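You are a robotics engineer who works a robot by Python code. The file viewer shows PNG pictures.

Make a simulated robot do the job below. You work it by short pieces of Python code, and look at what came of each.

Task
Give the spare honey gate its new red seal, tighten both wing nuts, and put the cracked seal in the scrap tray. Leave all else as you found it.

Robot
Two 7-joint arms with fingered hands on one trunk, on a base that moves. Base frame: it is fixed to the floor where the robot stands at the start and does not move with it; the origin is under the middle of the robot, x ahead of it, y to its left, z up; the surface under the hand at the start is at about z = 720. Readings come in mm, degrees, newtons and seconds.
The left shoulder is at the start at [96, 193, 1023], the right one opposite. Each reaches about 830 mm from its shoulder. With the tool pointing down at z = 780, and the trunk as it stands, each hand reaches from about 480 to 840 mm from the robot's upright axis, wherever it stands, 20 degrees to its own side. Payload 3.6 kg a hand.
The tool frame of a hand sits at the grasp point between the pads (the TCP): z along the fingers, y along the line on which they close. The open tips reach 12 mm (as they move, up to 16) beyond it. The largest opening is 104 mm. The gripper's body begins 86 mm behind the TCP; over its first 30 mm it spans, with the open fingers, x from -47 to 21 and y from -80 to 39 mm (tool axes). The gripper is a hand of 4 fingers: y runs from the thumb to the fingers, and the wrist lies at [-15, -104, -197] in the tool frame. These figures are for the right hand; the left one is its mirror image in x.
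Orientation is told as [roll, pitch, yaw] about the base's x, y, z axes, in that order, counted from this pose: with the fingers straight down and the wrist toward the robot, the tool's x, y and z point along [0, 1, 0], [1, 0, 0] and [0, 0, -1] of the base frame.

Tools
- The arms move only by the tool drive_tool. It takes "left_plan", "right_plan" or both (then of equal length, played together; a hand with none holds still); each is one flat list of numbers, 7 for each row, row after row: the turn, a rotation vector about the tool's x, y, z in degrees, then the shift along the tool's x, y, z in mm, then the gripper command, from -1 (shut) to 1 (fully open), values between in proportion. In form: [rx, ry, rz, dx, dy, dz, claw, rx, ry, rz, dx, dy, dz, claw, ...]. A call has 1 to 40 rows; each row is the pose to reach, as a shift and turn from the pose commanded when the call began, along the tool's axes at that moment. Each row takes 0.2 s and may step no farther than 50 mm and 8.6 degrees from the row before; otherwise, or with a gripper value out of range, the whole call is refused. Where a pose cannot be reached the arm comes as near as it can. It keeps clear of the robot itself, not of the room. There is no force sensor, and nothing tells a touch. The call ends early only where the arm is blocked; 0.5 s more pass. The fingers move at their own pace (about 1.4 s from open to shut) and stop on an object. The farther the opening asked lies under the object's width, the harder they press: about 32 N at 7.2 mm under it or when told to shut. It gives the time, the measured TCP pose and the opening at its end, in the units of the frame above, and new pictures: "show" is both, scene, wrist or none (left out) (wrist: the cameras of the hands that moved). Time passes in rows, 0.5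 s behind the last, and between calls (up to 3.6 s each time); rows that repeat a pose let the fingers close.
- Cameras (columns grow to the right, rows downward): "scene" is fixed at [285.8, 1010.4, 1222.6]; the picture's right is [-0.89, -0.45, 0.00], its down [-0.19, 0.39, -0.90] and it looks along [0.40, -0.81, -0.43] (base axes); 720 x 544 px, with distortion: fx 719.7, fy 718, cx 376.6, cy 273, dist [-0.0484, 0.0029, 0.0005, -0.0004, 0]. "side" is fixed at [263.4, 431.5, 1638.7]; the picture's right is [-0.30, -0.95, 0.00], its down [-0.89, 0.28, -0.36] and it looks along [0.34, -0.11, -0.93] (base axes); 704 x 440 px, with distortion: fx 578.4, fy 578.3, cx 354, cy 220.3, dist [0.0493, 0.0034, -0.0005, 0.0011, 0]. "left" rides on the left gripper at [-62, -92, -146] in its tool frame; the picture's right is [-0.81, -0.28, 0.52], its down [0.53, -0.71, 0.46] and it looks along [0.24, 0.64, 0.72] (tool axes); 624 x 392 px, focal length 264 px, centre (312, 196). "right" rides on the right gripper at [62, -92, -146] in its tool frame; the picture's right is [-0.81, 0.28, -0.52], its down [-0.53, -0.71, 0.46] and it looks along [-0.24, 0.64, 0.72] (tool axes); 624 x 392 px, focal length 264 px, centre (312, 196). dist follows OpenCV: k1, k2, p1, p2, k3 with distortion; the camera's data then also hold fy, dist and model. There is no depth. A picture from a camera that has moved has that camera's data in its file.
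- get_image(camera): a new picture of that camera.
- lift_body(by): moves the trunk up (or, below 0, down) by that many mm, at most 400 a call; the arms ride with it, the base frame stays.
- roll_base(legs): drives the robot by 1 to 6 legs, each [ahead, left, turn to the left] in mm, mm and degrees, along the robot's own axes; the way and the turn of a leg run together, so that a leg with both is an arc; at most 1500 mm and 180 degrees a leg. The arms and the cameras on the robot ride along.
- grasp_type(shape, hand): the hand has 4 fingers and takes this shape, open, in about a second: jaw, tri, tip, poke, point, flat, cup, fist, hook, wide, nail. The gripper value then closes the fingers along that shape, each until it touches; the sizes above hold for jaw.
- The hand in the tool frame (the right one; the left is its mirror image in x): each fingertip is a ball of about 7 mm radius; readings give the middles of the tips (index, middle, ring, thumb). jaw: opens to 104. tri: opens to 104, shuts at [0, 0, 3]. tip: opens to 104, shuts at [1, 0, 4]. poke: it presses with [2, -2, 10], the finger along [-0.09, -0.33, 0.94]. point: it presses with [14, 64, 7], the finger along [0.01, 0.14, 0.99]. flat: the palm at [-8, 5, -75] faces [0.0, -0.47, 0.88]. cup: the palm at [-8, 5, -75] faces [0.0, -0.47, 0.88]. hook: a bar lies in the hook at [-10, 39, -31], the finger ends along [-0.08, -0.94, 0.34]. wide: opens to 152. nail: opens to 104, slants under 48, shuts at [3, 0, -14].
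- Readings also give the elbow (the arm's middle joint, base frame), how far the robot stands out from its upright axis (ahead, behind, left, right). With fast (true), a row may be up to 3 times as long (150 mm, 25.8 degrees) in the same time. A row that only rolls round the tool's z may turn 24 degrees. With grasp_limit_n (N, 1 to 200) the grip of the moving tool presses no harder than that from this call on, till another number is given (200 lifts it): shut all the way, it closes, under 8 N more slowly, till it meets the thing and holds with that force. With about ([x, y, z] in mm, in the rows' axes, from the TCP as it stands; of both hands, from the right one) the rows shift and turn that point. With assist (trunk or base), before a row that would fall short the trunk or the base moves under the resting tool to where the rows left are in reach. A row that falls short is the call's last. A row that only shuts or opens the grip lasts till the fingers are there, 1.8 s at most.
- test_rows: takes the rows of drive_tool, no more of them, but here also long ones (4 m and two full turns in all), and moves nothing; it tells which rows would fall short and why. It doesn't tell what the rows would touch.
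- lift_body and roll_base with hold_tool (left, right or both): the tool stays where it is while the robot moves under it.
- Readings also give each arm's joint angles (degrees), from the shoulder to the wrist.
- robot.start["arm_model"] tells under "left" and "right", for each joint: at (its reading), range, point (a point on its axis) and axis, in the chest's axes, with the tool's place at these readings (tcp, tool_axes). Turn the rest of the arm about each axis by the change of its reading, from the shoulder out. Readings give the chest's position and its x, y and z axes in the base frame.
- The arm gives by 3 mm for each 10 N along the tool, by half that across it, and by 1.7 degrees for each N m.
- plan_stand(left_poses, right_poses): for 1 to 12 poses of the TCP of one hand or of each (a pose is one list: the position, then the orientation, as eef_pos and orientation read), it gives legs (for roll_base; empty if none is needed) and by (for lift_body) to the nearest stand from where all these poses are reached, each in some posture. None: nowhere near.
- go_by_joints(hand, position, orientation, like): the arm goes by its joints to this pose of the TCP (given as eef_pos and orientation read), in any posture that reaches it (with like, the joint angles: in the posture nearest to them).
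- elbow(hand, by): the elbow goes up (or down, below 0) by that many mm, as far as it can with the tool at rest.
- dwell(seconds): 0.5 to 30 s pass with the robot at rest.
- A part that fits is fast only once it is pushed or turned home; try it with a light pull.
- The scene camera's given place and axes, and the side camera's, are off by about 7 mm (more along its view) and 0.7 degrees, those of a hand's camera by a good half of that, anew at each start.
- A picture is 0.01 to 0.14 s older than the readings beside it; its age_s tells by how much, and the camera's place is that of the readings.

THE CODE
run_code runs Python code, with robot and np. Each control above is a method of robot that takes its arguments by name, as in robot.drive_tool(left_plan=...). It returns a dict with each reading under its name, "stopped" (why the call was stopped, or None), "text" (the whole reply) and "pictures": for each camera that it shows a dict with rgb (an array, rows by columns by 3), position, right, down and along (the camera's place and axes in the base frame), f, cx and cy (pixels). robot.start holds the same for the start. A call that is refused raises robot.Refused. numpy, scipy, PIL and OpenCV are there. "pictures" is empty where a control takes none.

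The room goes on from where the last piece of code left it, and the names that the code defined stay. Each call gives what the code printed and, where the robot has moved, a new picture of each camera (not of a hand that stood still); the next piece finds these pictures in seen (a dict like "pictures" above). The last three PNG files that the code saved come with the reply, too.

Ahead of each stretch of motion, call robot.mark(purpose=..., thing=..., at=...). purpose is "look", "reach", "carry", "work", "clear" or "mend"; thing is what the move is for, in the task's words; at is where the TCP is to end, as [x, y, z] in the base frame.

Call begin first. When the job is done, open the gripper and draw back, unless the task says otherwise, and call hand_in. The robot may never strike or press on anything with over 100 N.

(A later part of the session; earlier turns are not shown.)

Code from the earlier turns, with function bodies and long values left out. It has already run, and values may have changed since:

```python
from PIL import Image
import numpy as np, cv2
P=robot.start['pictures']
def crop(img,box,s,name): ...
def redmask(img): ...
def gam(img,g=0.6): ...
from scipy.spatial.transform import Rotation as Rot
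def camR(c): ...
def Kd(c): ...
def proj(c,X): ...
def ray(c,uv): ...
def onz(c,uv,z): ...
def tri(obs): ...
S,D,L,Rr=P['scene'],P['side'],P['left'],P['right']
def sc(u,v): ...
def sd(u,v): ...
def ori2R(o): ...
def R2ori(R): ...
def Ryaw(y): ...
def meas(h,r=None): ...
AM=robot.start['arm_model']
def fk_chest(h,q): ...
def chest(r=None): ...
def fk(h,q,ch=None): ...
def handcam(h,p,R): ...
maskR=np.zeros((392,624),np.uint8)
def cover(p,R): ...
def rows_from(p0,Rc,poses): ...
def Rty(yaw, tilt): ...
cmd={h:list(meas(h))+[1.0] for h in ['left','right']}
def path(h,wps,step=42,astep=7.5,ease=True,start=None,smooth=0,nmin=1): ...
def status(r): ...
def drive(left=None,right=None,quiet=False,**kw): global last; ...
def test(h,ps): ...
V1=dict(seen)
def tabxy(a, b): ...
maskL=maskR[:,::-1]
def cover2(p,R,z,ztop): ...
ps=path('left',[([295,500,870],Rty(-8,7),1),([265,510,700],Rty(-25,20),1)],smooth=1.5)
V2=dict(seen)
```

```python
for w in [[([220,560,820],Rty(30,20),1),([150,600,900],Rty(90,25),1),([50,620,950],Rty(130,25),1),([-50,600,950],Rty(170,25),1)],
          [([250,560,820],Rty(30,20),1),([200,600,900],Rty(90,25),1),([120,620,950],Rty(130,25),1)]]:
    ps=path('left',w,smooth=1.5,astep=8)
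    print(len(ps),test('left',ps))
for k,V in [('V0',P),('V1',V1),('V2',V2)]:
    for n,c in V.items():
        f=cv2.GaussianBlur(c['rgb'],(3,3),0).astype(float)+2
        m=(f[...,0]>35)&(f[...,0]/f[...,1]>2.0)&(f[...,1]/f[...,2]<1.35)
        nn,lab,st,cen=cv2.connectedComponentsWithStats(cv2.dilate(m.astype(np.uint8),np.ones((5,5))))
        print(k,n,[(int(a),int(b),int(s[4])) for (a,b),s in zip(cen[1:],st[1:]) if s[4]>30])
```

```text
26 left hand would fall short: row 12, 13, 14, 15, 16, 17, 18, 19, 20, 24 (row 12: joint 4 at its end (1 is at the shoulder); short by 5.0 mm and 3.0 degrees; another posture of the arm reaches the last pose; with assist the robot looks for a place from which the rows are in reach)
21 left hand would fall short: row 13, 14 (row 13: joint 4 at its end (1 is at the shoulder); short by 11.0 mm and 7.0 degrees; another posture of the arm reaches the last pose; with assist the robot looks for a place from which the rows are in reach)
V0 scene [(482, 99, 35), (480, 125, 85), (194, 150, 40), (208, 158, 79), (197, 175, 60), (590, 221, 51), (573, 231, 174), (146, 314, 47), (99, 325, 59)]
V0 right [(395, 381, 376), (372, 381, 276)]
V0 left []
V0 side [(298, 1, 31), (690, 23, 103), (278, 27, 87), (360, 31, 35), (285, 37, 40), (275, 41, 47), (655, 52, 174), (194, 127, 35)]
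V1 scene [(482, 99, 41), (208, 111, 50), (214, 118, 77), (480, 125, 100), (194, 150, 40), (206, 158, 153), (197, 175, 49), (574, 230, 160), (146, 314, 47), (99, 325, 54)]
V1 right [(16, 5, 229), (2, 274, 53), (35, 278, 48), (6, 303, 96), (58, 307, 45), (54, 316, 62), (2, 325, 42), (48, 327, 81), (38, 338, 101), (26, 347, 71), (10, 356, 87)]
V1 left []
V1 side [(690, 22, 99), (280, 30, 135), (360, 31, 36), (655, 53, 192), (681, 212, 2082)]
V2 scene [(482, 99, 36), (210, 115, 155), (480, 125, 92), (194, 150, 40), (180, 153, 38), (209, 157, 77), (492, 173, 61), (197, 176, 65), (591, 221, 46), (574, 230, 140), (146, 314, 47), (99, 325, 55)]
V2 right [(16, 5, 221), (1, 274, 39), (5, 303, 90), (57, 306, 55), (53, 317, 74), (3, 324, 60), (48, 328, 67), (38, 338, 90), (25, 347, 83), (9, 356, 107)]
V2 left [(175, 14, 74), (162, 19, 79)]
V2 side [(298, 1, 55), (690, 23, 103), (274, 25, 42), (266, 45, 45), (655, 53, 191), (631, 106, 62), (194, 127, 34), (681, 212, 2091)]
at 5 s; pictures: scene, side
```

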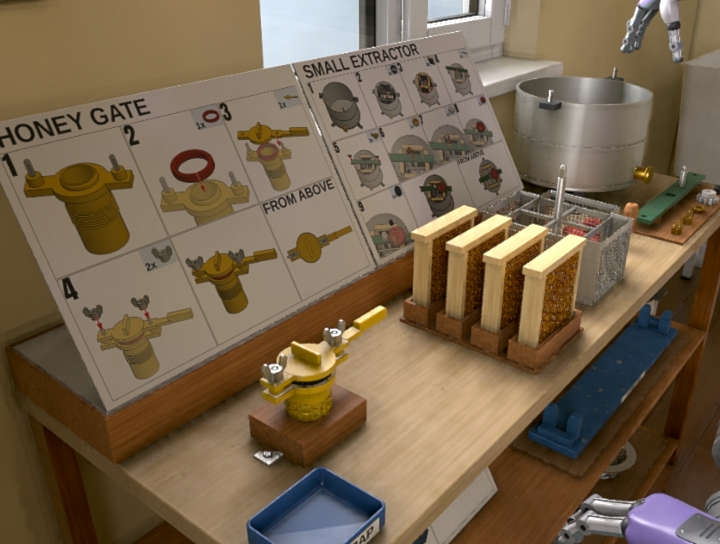

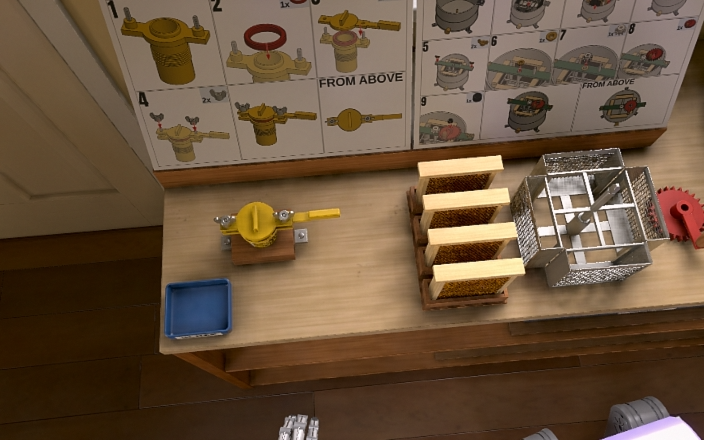

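```python
for w in [[([270,610,800],Rty(30,22),1),([180,730,880],Rty(80,28),1),([50,760,900],Rty(120,30),1),([-100,720,900],Rty(165,30),1)],
          [([270,610,800],Rty(30,22),1),([180,730,880],Rty(80,28),1),([80,750,900],Rty(125,30),1)]]:
    ps=path('left',w,smooth=1.5,astep=8)
    print(len(ps),test('left',ps))
c=handcam('left',np.array([80,750,900.]),Rty(125,30))
for uv in [(0,0),(312,0),(624,0),(624,196),(624,392),(360,392),(330,180),(200,100),(0,140)]:
    o,v=ray(c,uv); print(uv,np.degrees(np.arctan2(v[1],v[0])).round(),np.degrees(np.arcsin(v[2])).round())
for uv in [(182,295),(168,390)]: print(onz(P['left'],uv,0))
```

```text
25 left hand would fall short: row 23 (row 23: the arm is stretched; short by 18.0 mm and 215.0 degrees; another posture of the arm reaches the last pose; with assist the robot looks for a place from which the rows are in reach)
20 every row is in reach
(0, 0) 159.0 33.0
(312, 0) 118.0 12.0
(624, 0) 83.0 -15.0
(624, 196) 88.0 -40.0
(624, 392) 99.0 -65.0
(360, 392) 163.0 -50.0
(330, 180) 134.0 -17.0
(200, 100) 145.0 11.0
(0, 140) 173.0 20.0
[1139.  1844.4    0. ]
[ 642.5 1924.     0. ]
at 5 s; pictures: scene, side
```

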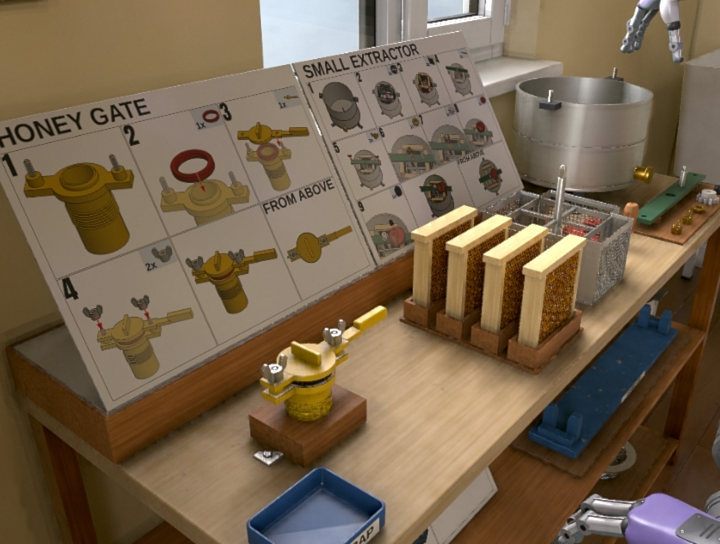

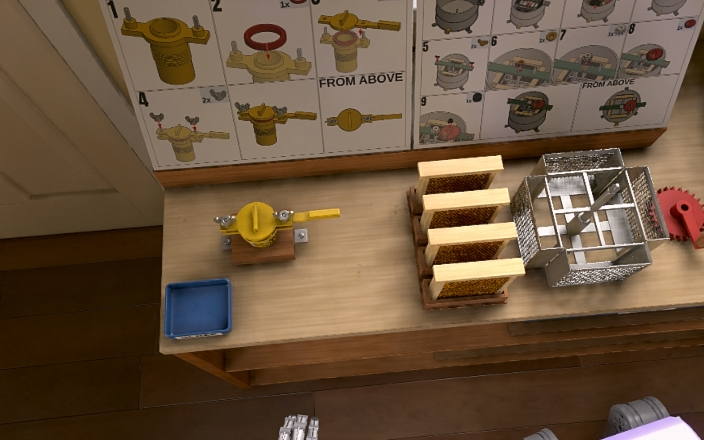

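```python
def ortho(c,z=722,mask=None,res=1.0):
    a,b=np.meshgrid(np.arange(-50,1400,res),np.arange(520,-40,-res))
    xy=np.array([479,679.])+a[...,None]*np.array([-0.216,-0.976])+b[...,None]*np.array([0.976,-0.216])
    X=np.dstack([xy,np.full(a.shape,z)]).reshape(-1,3)
    Xc=(X-c['position'])@camR(c).T; K,d=Kd(c)
    x=Xc[:,0]/Xc[:,2];y=Xc[:,1]/Xc[:,2];r2=x*x+y*y;k=1+d[0]*r2+d[1]*r2*r2
    u=K[0,0]*x*k+K[0,2];v=K[1,1]*y*k+K[1,2]; u[Xc[:,2]<20]=-10
    img=gam(c['rgb'],0.7).copy()
    if mask is not None: img[mask>0]=0
    return cv2.remap(img,u.reshape(a.shape).astype(np.float32),v.reshape(a.shape).astype(np.float32),cv2.INTER_LINEAR)
Image.fromarray(np.vstack([ortho(V2['side']),ortho(V2['scene'])])).save('a.png')
Image.fromarray(np.vstack([ortho(P['right'],mask=maskR),ortho(V1['right'],mask=maskR)])).save('b.png')
```

```text
at 5 s; pictures: a.png, b.png
```

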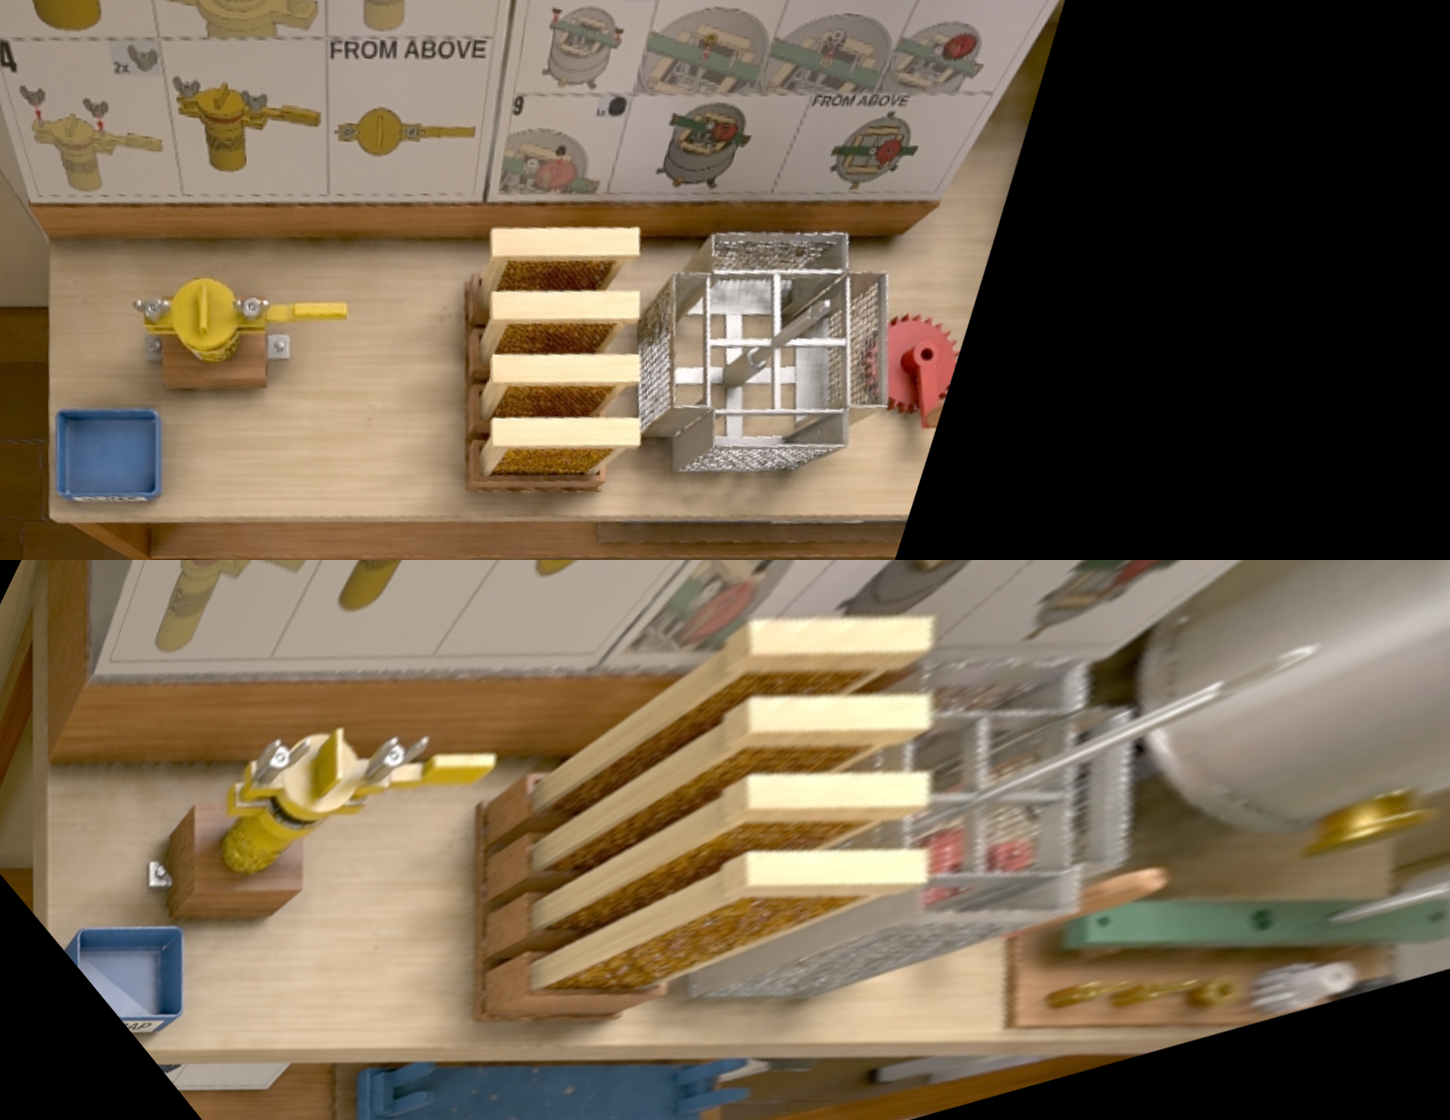

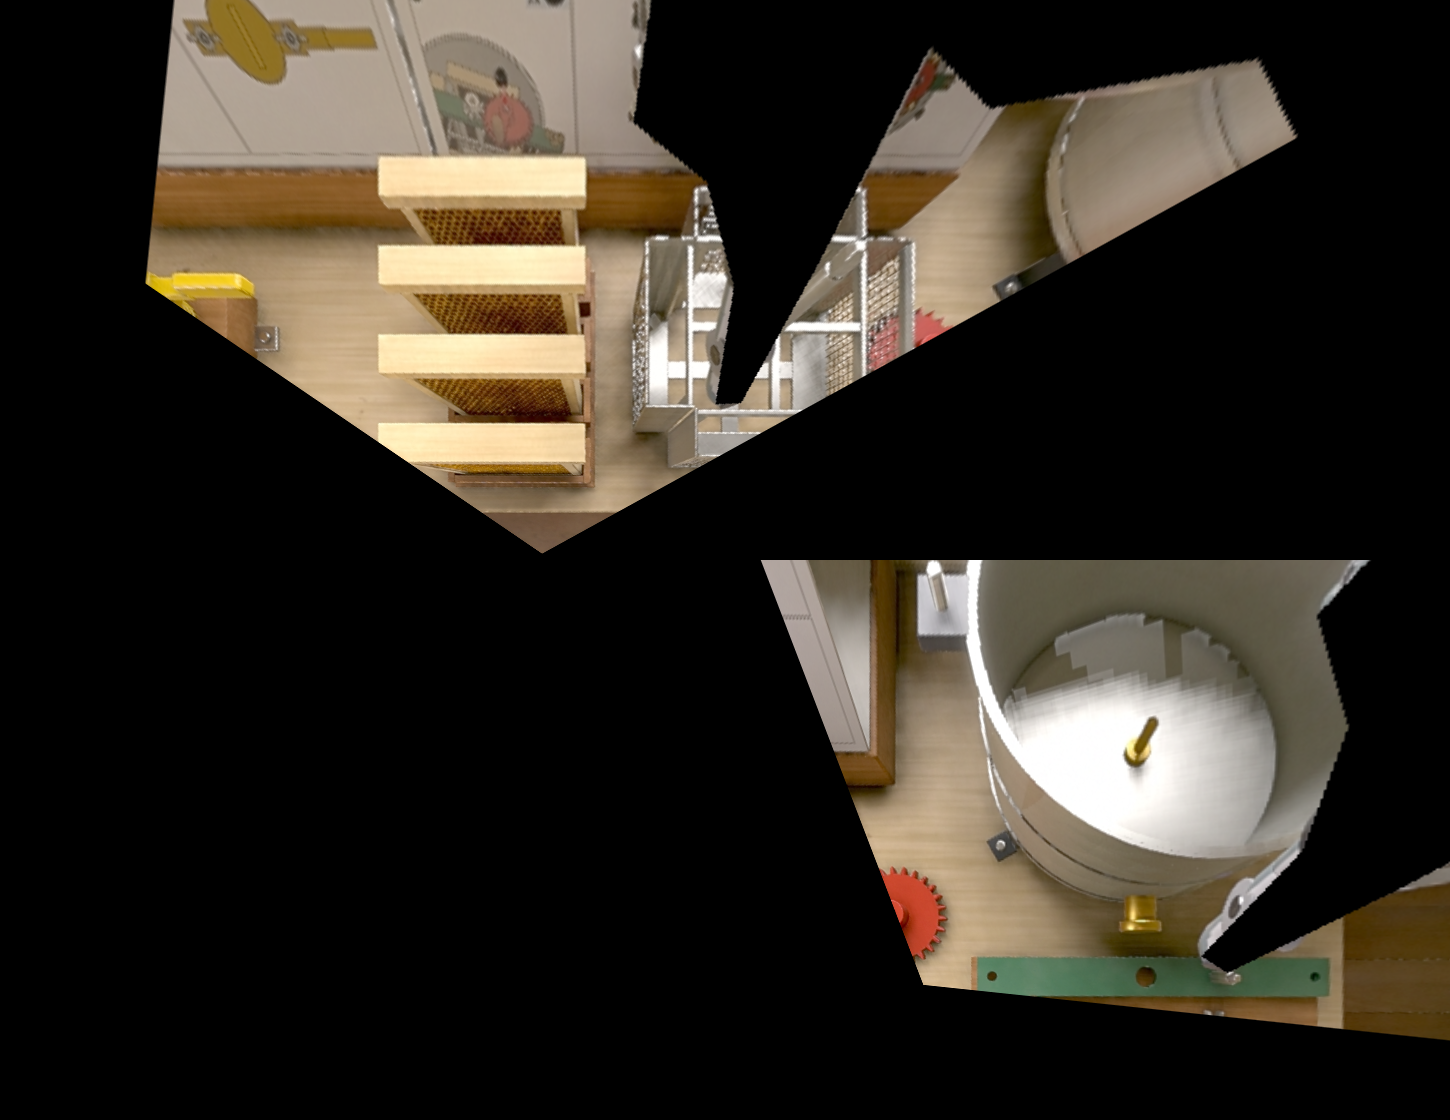

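```python
def camoff(h):
    c0=P[h]; p0,Rm=meas(h,robot.start)
    return Rm.T@(np.array(c0['position'])-p0), camR(c0)@Rm
def Rcam(h,az,el,roll=0):
    az,el=np.radians([az,el]); al=np.array([np.cos(el)*np.cos(az),np.cos(el)*np.sin(az),np.sin(el)])
    ri=np.cross(al,[0,0,1]); ri/=np.linalg.norm(ri); dn=np.cross(al,ri)
    A=np.array([ri,dn,al]); A=Rot.from_rotvec([0,0,np.radians(roll)]).as_matrix()@A
    return A.T@camoff(h)[1]
print(R2ori(Rcam('left',135,-33)),Rcam('left',135,-33))
for w in [[([280,620,820],Rcam('left',45,-30),1),([170,730,930],Rcam('left',95,-33),1),([60,750,980],Rcam('left',140,-33),1)],
          [([280,620,820],Rcam('left',45,-30),1),([170,730,930],Rcam('left',95,-33),1),([0,720,980],Rcam('left',150,-33),1)]]:
    ps=path('left',w,smooth=1.5,astep=8); print(len(ps),test('left',ps))
for w in [[([330,-600,1060],Rcam('right',-85,-38),1),([190,-700,1080],Rcam('right',-115,-35),1),([60,-730,1080],Rcam('right',-140,-33),1)],
          [([330,-600,1060],Rcam('right',-75,-38),1),([190,-720,1080],Rcam('right',-100,-35),1),([60,-750,1080],Rcam('right',-130,-33),1)]]:
    ps=path('right',w,smooth=1.5,astep=8); print(len(ps),test('right',ps))
for uv in [(684,64),(720,52),(676,175)]:
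    o,v=ray(S,uv); print(uv,[o+v*(y-o[1])/v[1] for y in (-700,-850,-1000)])
for uv in [(437,285),(455,340),(482,390)]:
    print([onz(V1['right'],uv,z) for z in (900,800,600,400)])
```

```text
[-36.7 -14.3 151.5] [[-0.5 -0.9  0.1]
 [-0.6  0.5  0.6]
 [-0.6  0.2 -0.8]]
24 every row is in reach
25 left hand would fall short: row 25 (row 25: the arm is stretched; short by 6.0 mm and 213.0 degrees; another posture of the arm reaches the last pose; with assist the robot looks for a place from which the rows are in reach)
18 every row is in reach
18 every row is in reach
(684, 64) [array([ 401.2, -700. ,  966. ]), array([ 411.3, -850. ,  943.5]), array([  421.4, -1000. ,   921. ])]
(720, 52) [array([ 333.7, -700. ,  996.9]), array([ 337.9, -850. ,  977.1]), array([  342.1, -1000. ,   957.3])]
(676, 175) [array([ 377.4, -700. ,  718.1]), array([ 385.5, -850. ,  673.9]), array([  393.5, -1000. ,   629.6])]
[array([ 369.5, -689.2,  900. ]), array([ 366., -842.,  800.]), array([  359. , -1147.6,   600. ]), array([  352. , -1453.2,   400. ])]
[array([ 295.2, -677.7,  900. ]), array([ 262.9, -826.1,  800. ]), array([  198.4, -1122.9,   600. ]), array([  133.9, -1419.6,   400. ])]
[array([ 230.5, -691.4,  900. ]), array([ 173.3, -845.1,  800. ]), array([   58.8, -1152.4,   600. ]), array([  -55.6, -1459.8,   400. ])]
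at 5 s; pictures: scene, side
```

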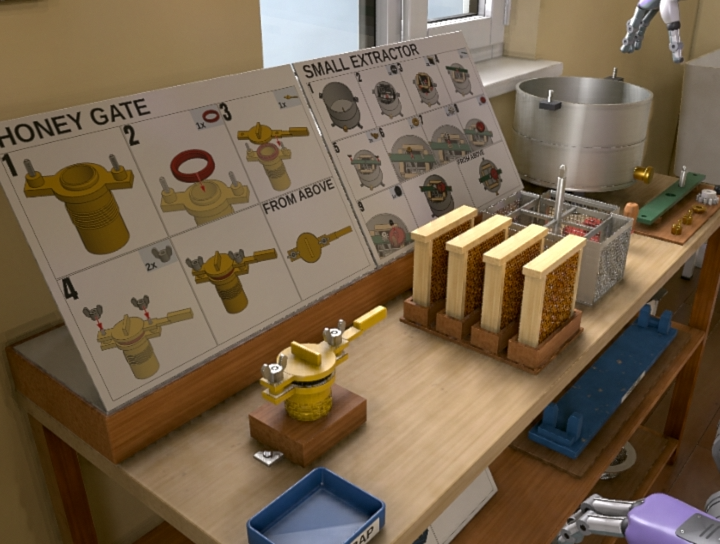

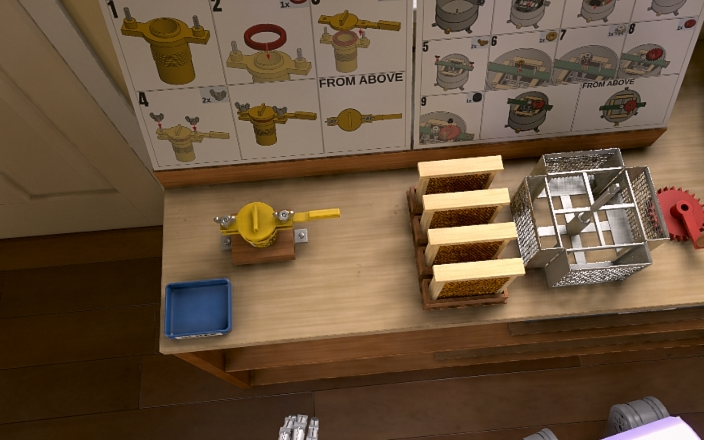

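```python
pl=path('left',[([280,620,820],Rcam('left',45,-30),1),([170,720,930],Rcam('left',95,-33),1),([60,730,1000],Rcam('left',138,-35),1)],smooth=1.5,astep=8)
pr=path('right',[([330,-560,1070],Rcam('right',-85,-38),1),([200,-620,1100],Rcam('right',-110,-36),1),([100,-640,1110],Rcam('right',-130,-35),1)],smooth=1.5,astep=6,step=30)
tl,tr=test('left',pl),test('right',pr); print(len(pl),tl,len(pr),tr)
if 'every' in tl and 'every' in tr:
    robot.mark(purpose='look',thing='new red seal',at=[60,730,1000])
    r=drive(left=pl,right=pr)
```

```text
23 every row is in reach 22 every row is in reach
left [ 59.8 729.4 999.9] [-36.3 -12.3 154.1] open 103.8 err [-0.2 -0.6 -0.1] [ 0.1 -0.1 -0.3] q [15.8, 52.6, 92.0, 113.3, -15.3, -114.8, 68.0]
right [  99.9 -638.7 1107.7] [  36.   -12.3 -146.2] open 103.8 err [-0.1  1.3 -2.3] [ 0.3 -0.1  0.2] q [106.3, 143.5, -42.3, 122.0, -120.1, 111.5, -58.1]
t 10.4 stopped None chest [79.8, 0.2, 1035.0] base [1.0, -1.9, 0.1]
at 10 s; pictures: scene, right, left, side
```

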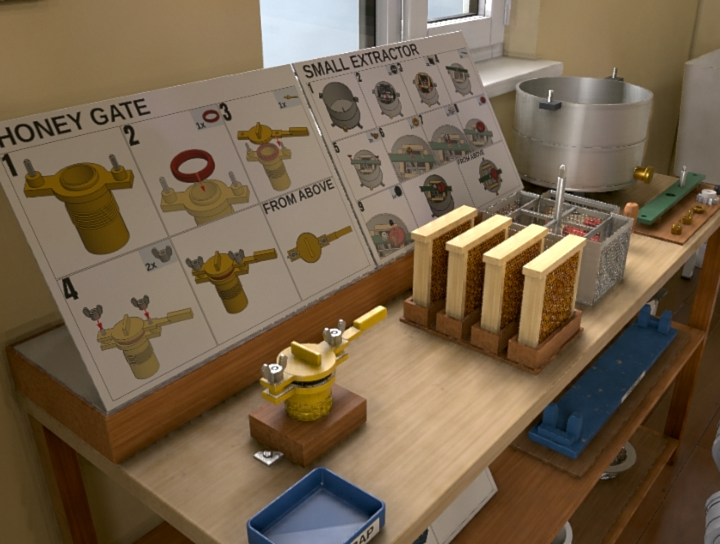

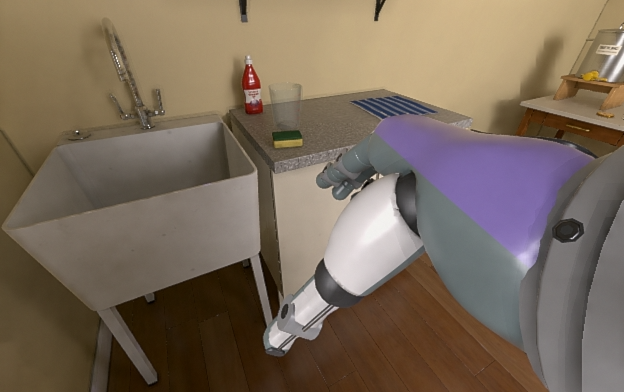

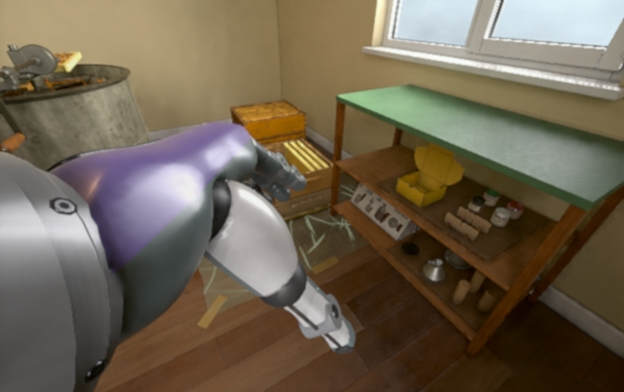

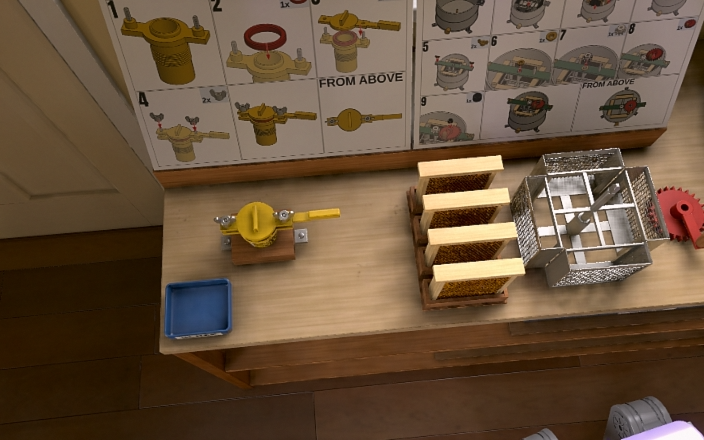

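```python
V3=dict(seen)
crop(gam(seen['right']['rgb'],0.8),(480,0,624,170),7,'a.png')
crop(gam(seen['right']['rgb'],0.8),(200,30,480,190),5,'b.png')
crop(gam(seen['left']['rgb'],0.7),(320,60,624,360),4,'c.png')
```

```text
at 10 s; pictures: a.png, b.png, c.png
```

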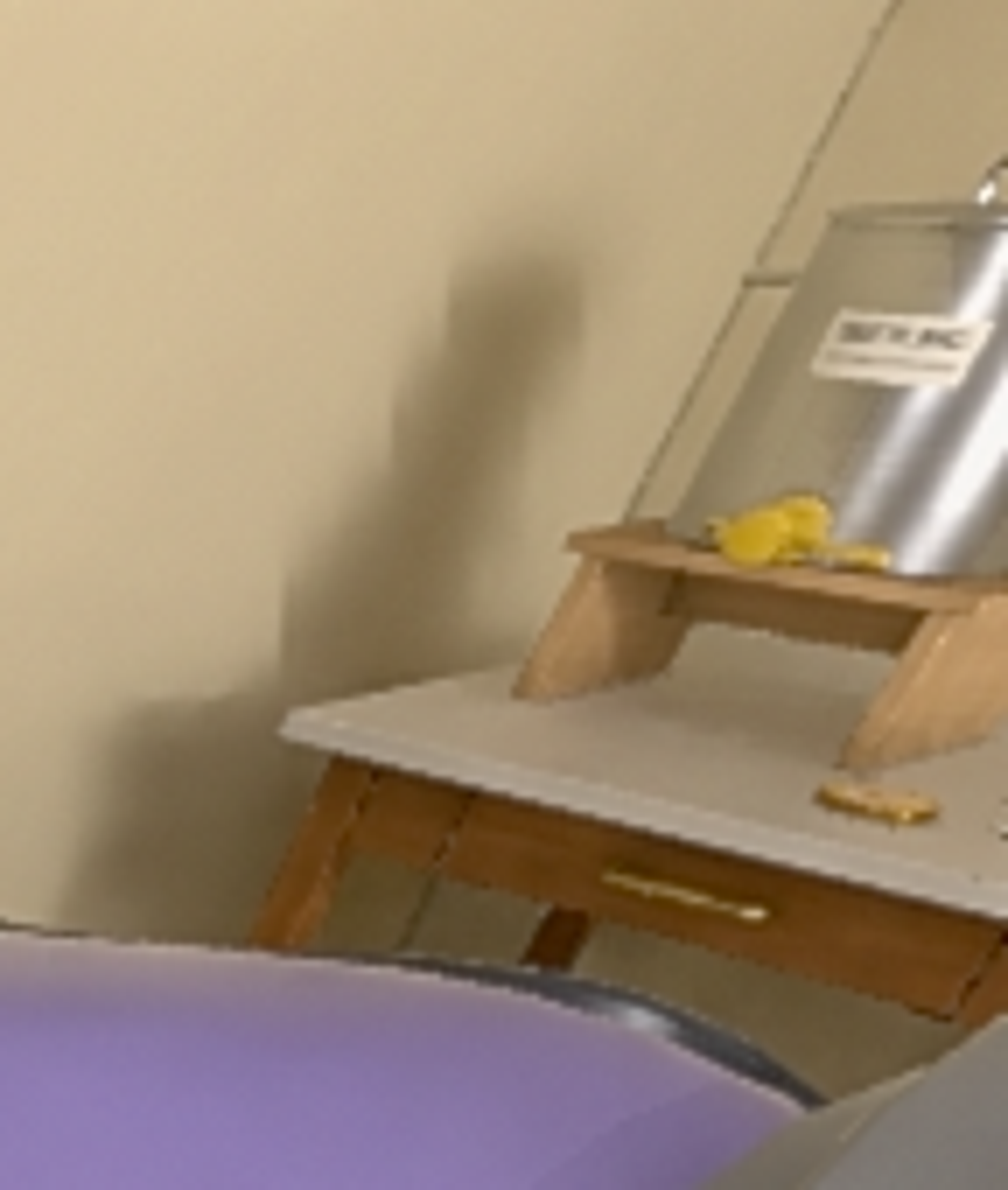

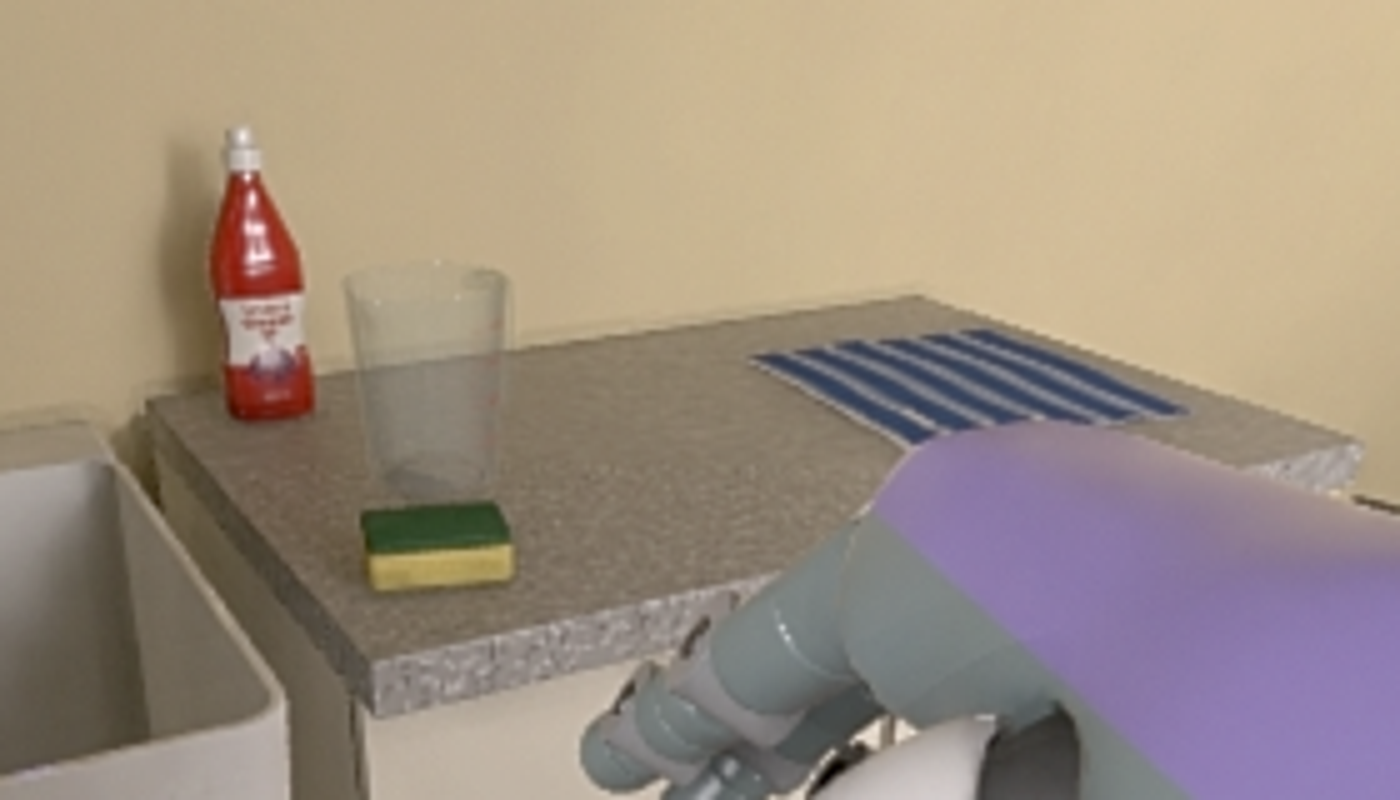

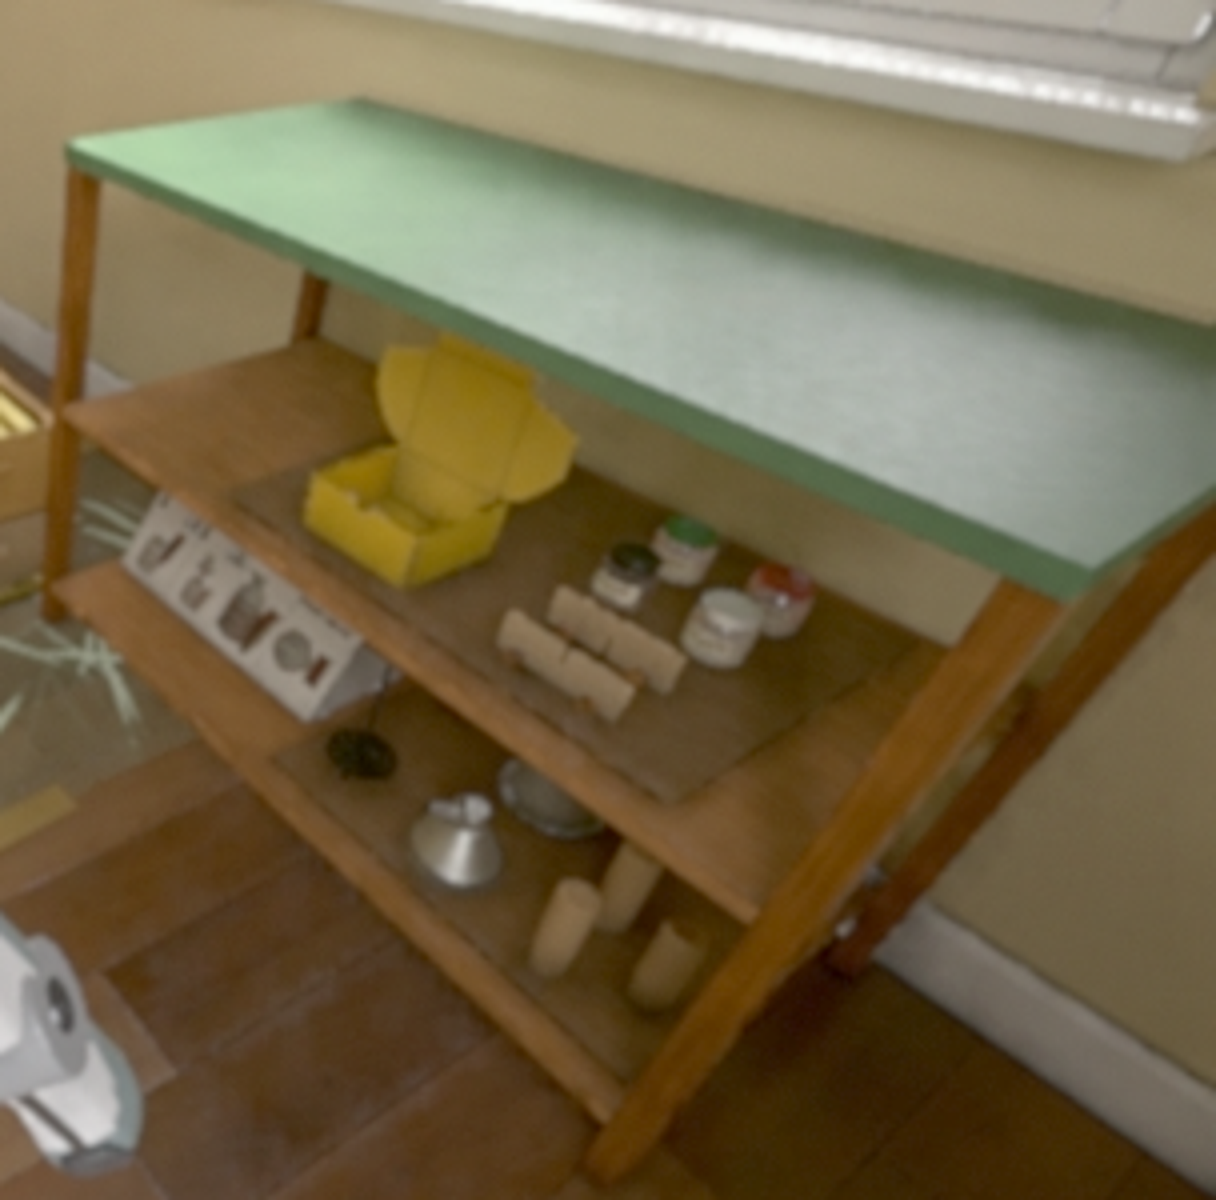

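```python
print('green leg',onz(V3['left'],(473,352),0),onz(V3['left'],(333,213),0),'corner',onz(V3['left'],(590,208),720))
print('bottling',onz(V3['right'],(520,104),780),onz(V3['right'],(624,128),780))
print('counter',onz(V3['right'],(274,162),880),onz(V3['right'],(472,118),880))
import time
def jac(h,q,ch):
    m=AM[h]; R=np.eye(3); t=np.zeros(3); ps=[];ax=[]
    for i in range(7):
        a=AXS[h][i]; p=PTS[h][i]
        ps.append(R@p+t); ax.append(R@a)
        th=np.radians(q[i]-m['at'][i]); Kx=KS[h][i]
        Ri=np.eye(3)+np.sin(th)*Kx+(1-np.cos(th))*Kx@Kx
        t=R@(p-Ri@p)+t; R=R@Ri
    tcp=R@np.array(m['tcp'])+t; Rt=R@TA[h]
    ps=np.array(ps);ax=np.array(ax); cp,cR=ch
    J=np.vstack([cR@np.cross(ax,tcp-ps).T,200*cR@ax.T])
    return cp+cR@tcp,cR@Rt,J
AXS={h:[np.array(a)/np.linalg.norm(a) for a in AM[h]['axis']] for h in AM}
PTS={h:[np.array(a) for a in AM[h]['point']] for h in AM}
KS={h:[np.array([[0,-a[2],a[1]],[a[2],0,-a[0]],[-a[1],a[0],0]]) for a in AXS[h]] for h in AM}
TA={h:Rot.from_matrix(np.array(AM[h]['tool_axes']).T).as_matrix() for h in AM}
LIM={h:np.array(AM[h]['range']) for h in AM}
def ik(h,p,R,q0,ch,it=25,marg=3):
    q=np.array(q0,float); lo,hi=LIM[h][:,0]+marg,LIM[h][:,1]-marg
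    for k in range(it):
        pp,RR,J=jac(h,q,ch); e=np.r_[p-pp,200*Rot.from_matrix(R@RR.T).as_rotvec()]
        d=np.minimum(q-lo,hi-q); w=np.clip(d/25,0.02,1)
        g=(np.clip(25-(q-lo),0,25)**2-np.clip(25-(hi-q),0,25)**2)/625*0.06
        Ji=np.diag(w)@J.T@np.linalg.inv(J@np.diag(w)@J.T+20*np.eye(6))
        Jp=np.linalg.pinv(J)
        dq=Ji@e+(np.eye(7)-Jp@J)@g*(k<it-6)
        dq*=min(1,0.25/max(1e-9,np.abs(dq).max()))
        q=np.clip(q+np.degrees(dq),lo,hi)
    pp,RR,J=jac(h,q,ch); e=np.r_[p-pp,200*Rot.from_matrix(R@RR.T).as_rotvec()]
    return q,np.linalg.norm(e)
ch0=chest(robot.start)
def yawrange(h,p,q0,ch,y0=0):
    q,e=ik(h,np.array(p,float),Ryaw(y0),q0,ch,it=60)
    if e>2: return None
    out=[]
    for s in (-1,1):
        qq=q.copy(); y=y0
        while abs(y-y0)<250:
            q2,e=ik(h,np.array(p,float),Ryaw(y+10*s),qq,ch,it=14)
            if e>2: break
            qq=q2;y+=10*s
        out.append(y)
    return out
t=time.time()
for dz in (0,150):
  ch=(ch0[0]+[0,0,dz],ch0[1])
  for x in (450,520,590):
    print(dz,x,[(y,yawrange('left',[x,y,815],robot.start['left_joint angles'],ch)) for y in (-100,0,100,200,300,400)])
print(time.time()-t)
```

```text
green leg [ 216.1 1478.     0. ] [-793.5 1704.7    0. ] corner [ 237.7 1537.1  720. ]
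bottling [-1844.7  -986.3   780. ] [-1775.   -520.4   780. ]
counter [ -175.4 -1140.8   880. ] [-1021.2  -945.6   880. ]
0 450 [(-100, None), (0, None), (100, [-150, 20]), (200, None), (300, [-210, 110]), (400, [-190, 150])]
0 520 [(-100, None), (0, None), (100, [-120, 20]), (200, [-160, 80]), (300, [-190, 130]), (400, [-170, 160])]
0 590 [(-100, None), (0, None), (100, [-90, 10]), (200, [-110, 60]), (300, [-110, 100]), (400, [-90, 130])]
150 450 [(-100, None), (0, None), (100, [-140, 10]), (200, [-230, 90]), (300, [-210, 50]), (400, [-180, 240])]
150 520 [(-100, None), (0, None), (100, [-110, 10]), (200, [-140, 60]), (300, [-190, 130]), (400, [-160, 150])]
150 590 [(-100, None), (0, None), (100, None), (200, [-30, 40]), (300, [-100, 90]), (400, [-70, 110])]
12.633667707443237
at 10 s; pictures: none, as the robot has not moved
```

```python
robot.mark(purpose='reach',thing='spare honey gate',at=[270,975,1000])
r=robot.roll_base(legs=[[20,282,-12.5]]); last=r
print(r['text'])
for h in cmd: cmd[h][:2]=meas(h)
```

```text
time_s: 13.5
left_eef_pos: [261.2, 975.4, 1001.1]
left_orientation: [-36.4, -12.4, 142.1]
left_opening: 103.8
left_shape: jaw
left_fingertips: [[-6.3, 58.3, 3.5], [10.9, 59.0, 3.9], [28.0, 60.0, 0.2], [-0.1, -59.8, 1.7]]
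left_joint angles: [15.7, 52.6, 91.9, 113.3, -15.3, -114.8, 68.0]
left_elbow: [180.3, 717.6, 868.2]
right_eef_pos: [12.8, -372.3, 1108.0]
right_orientation: [36.1, -12.5, -158.2]
right_opening: 103.8
right_shape: jaw
right_fingertips: [[6.0, 58.0, 3.3], [-10.7, 59.3, 4.2], [-28.7, 58.7, 0.0], [0.4, -58.4, 2.2]]
right_joint angles: [106.2, 143.5, -42.3, 121.9, -120.1, 111.5, -58.1]
right_elbow: [-152.8, -84.3, 1124.6]
trunk travel left (down, up): [-249.0, 287.0]
robot x, y, heading: [51.7, 274.9, -12.2]
stands out: [307.0, 292.0, 772.0, 689.0]
chest position: [127.7, 258.1, 1034.6]
chest axes: [[0.783, -0.1679, -0.5989], [0.2101, 0.9777, 0.0007], [0.5854, -0.1264, 0.8008]]
at 13 s; pictures: scene, right, left, side
```

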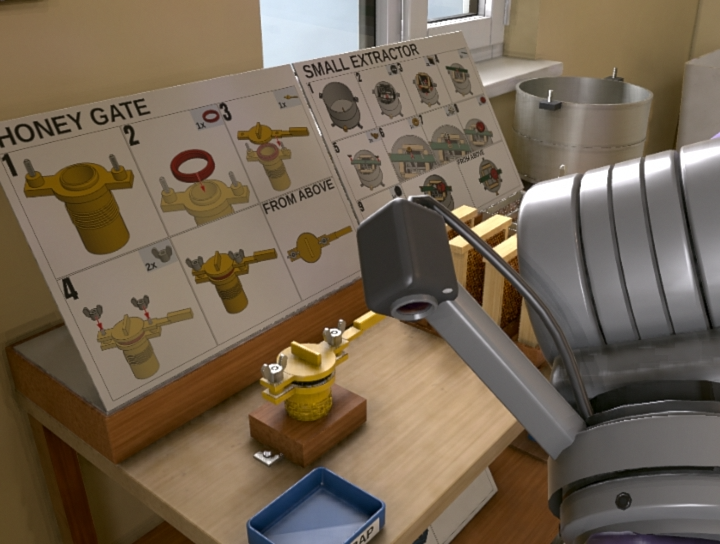

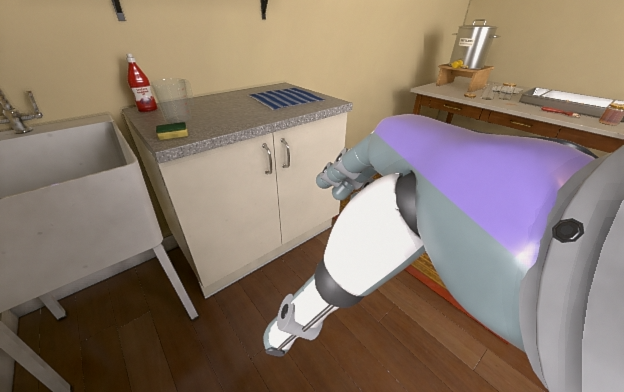

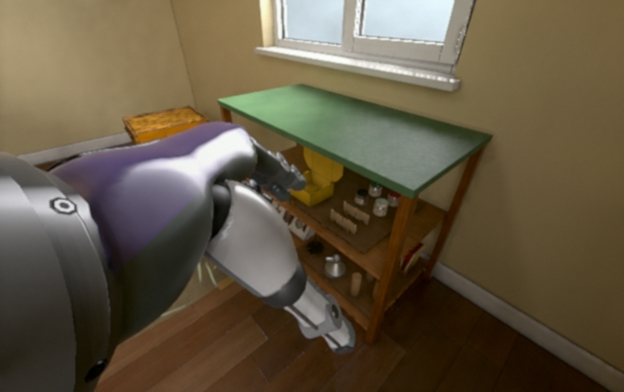

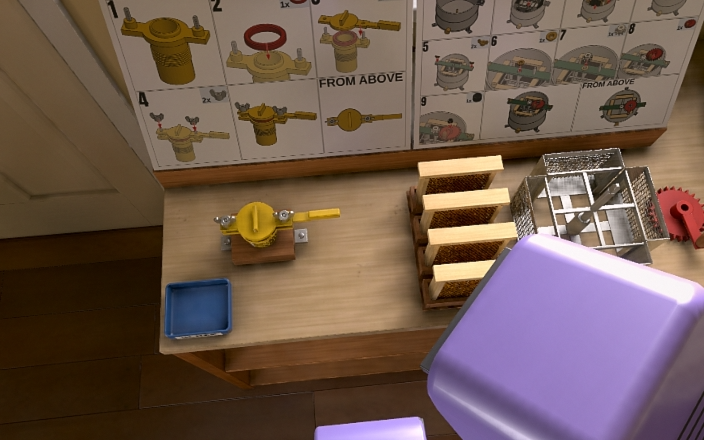

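```python
V4=dict(seen)
crop(gam(seen['right']['rgb'],0.8),(400,10,624,160),6,'a.png')
crop(gam(seen['left']['rgb'],0.65),(280,130,500,350),5,'b.png')
crop(gam(V3['left']['rgb'],0.7),(0,20,340,240),4,'c.png')
```

```text
at 13 s; pictures: a.png, b.png, c.png
```

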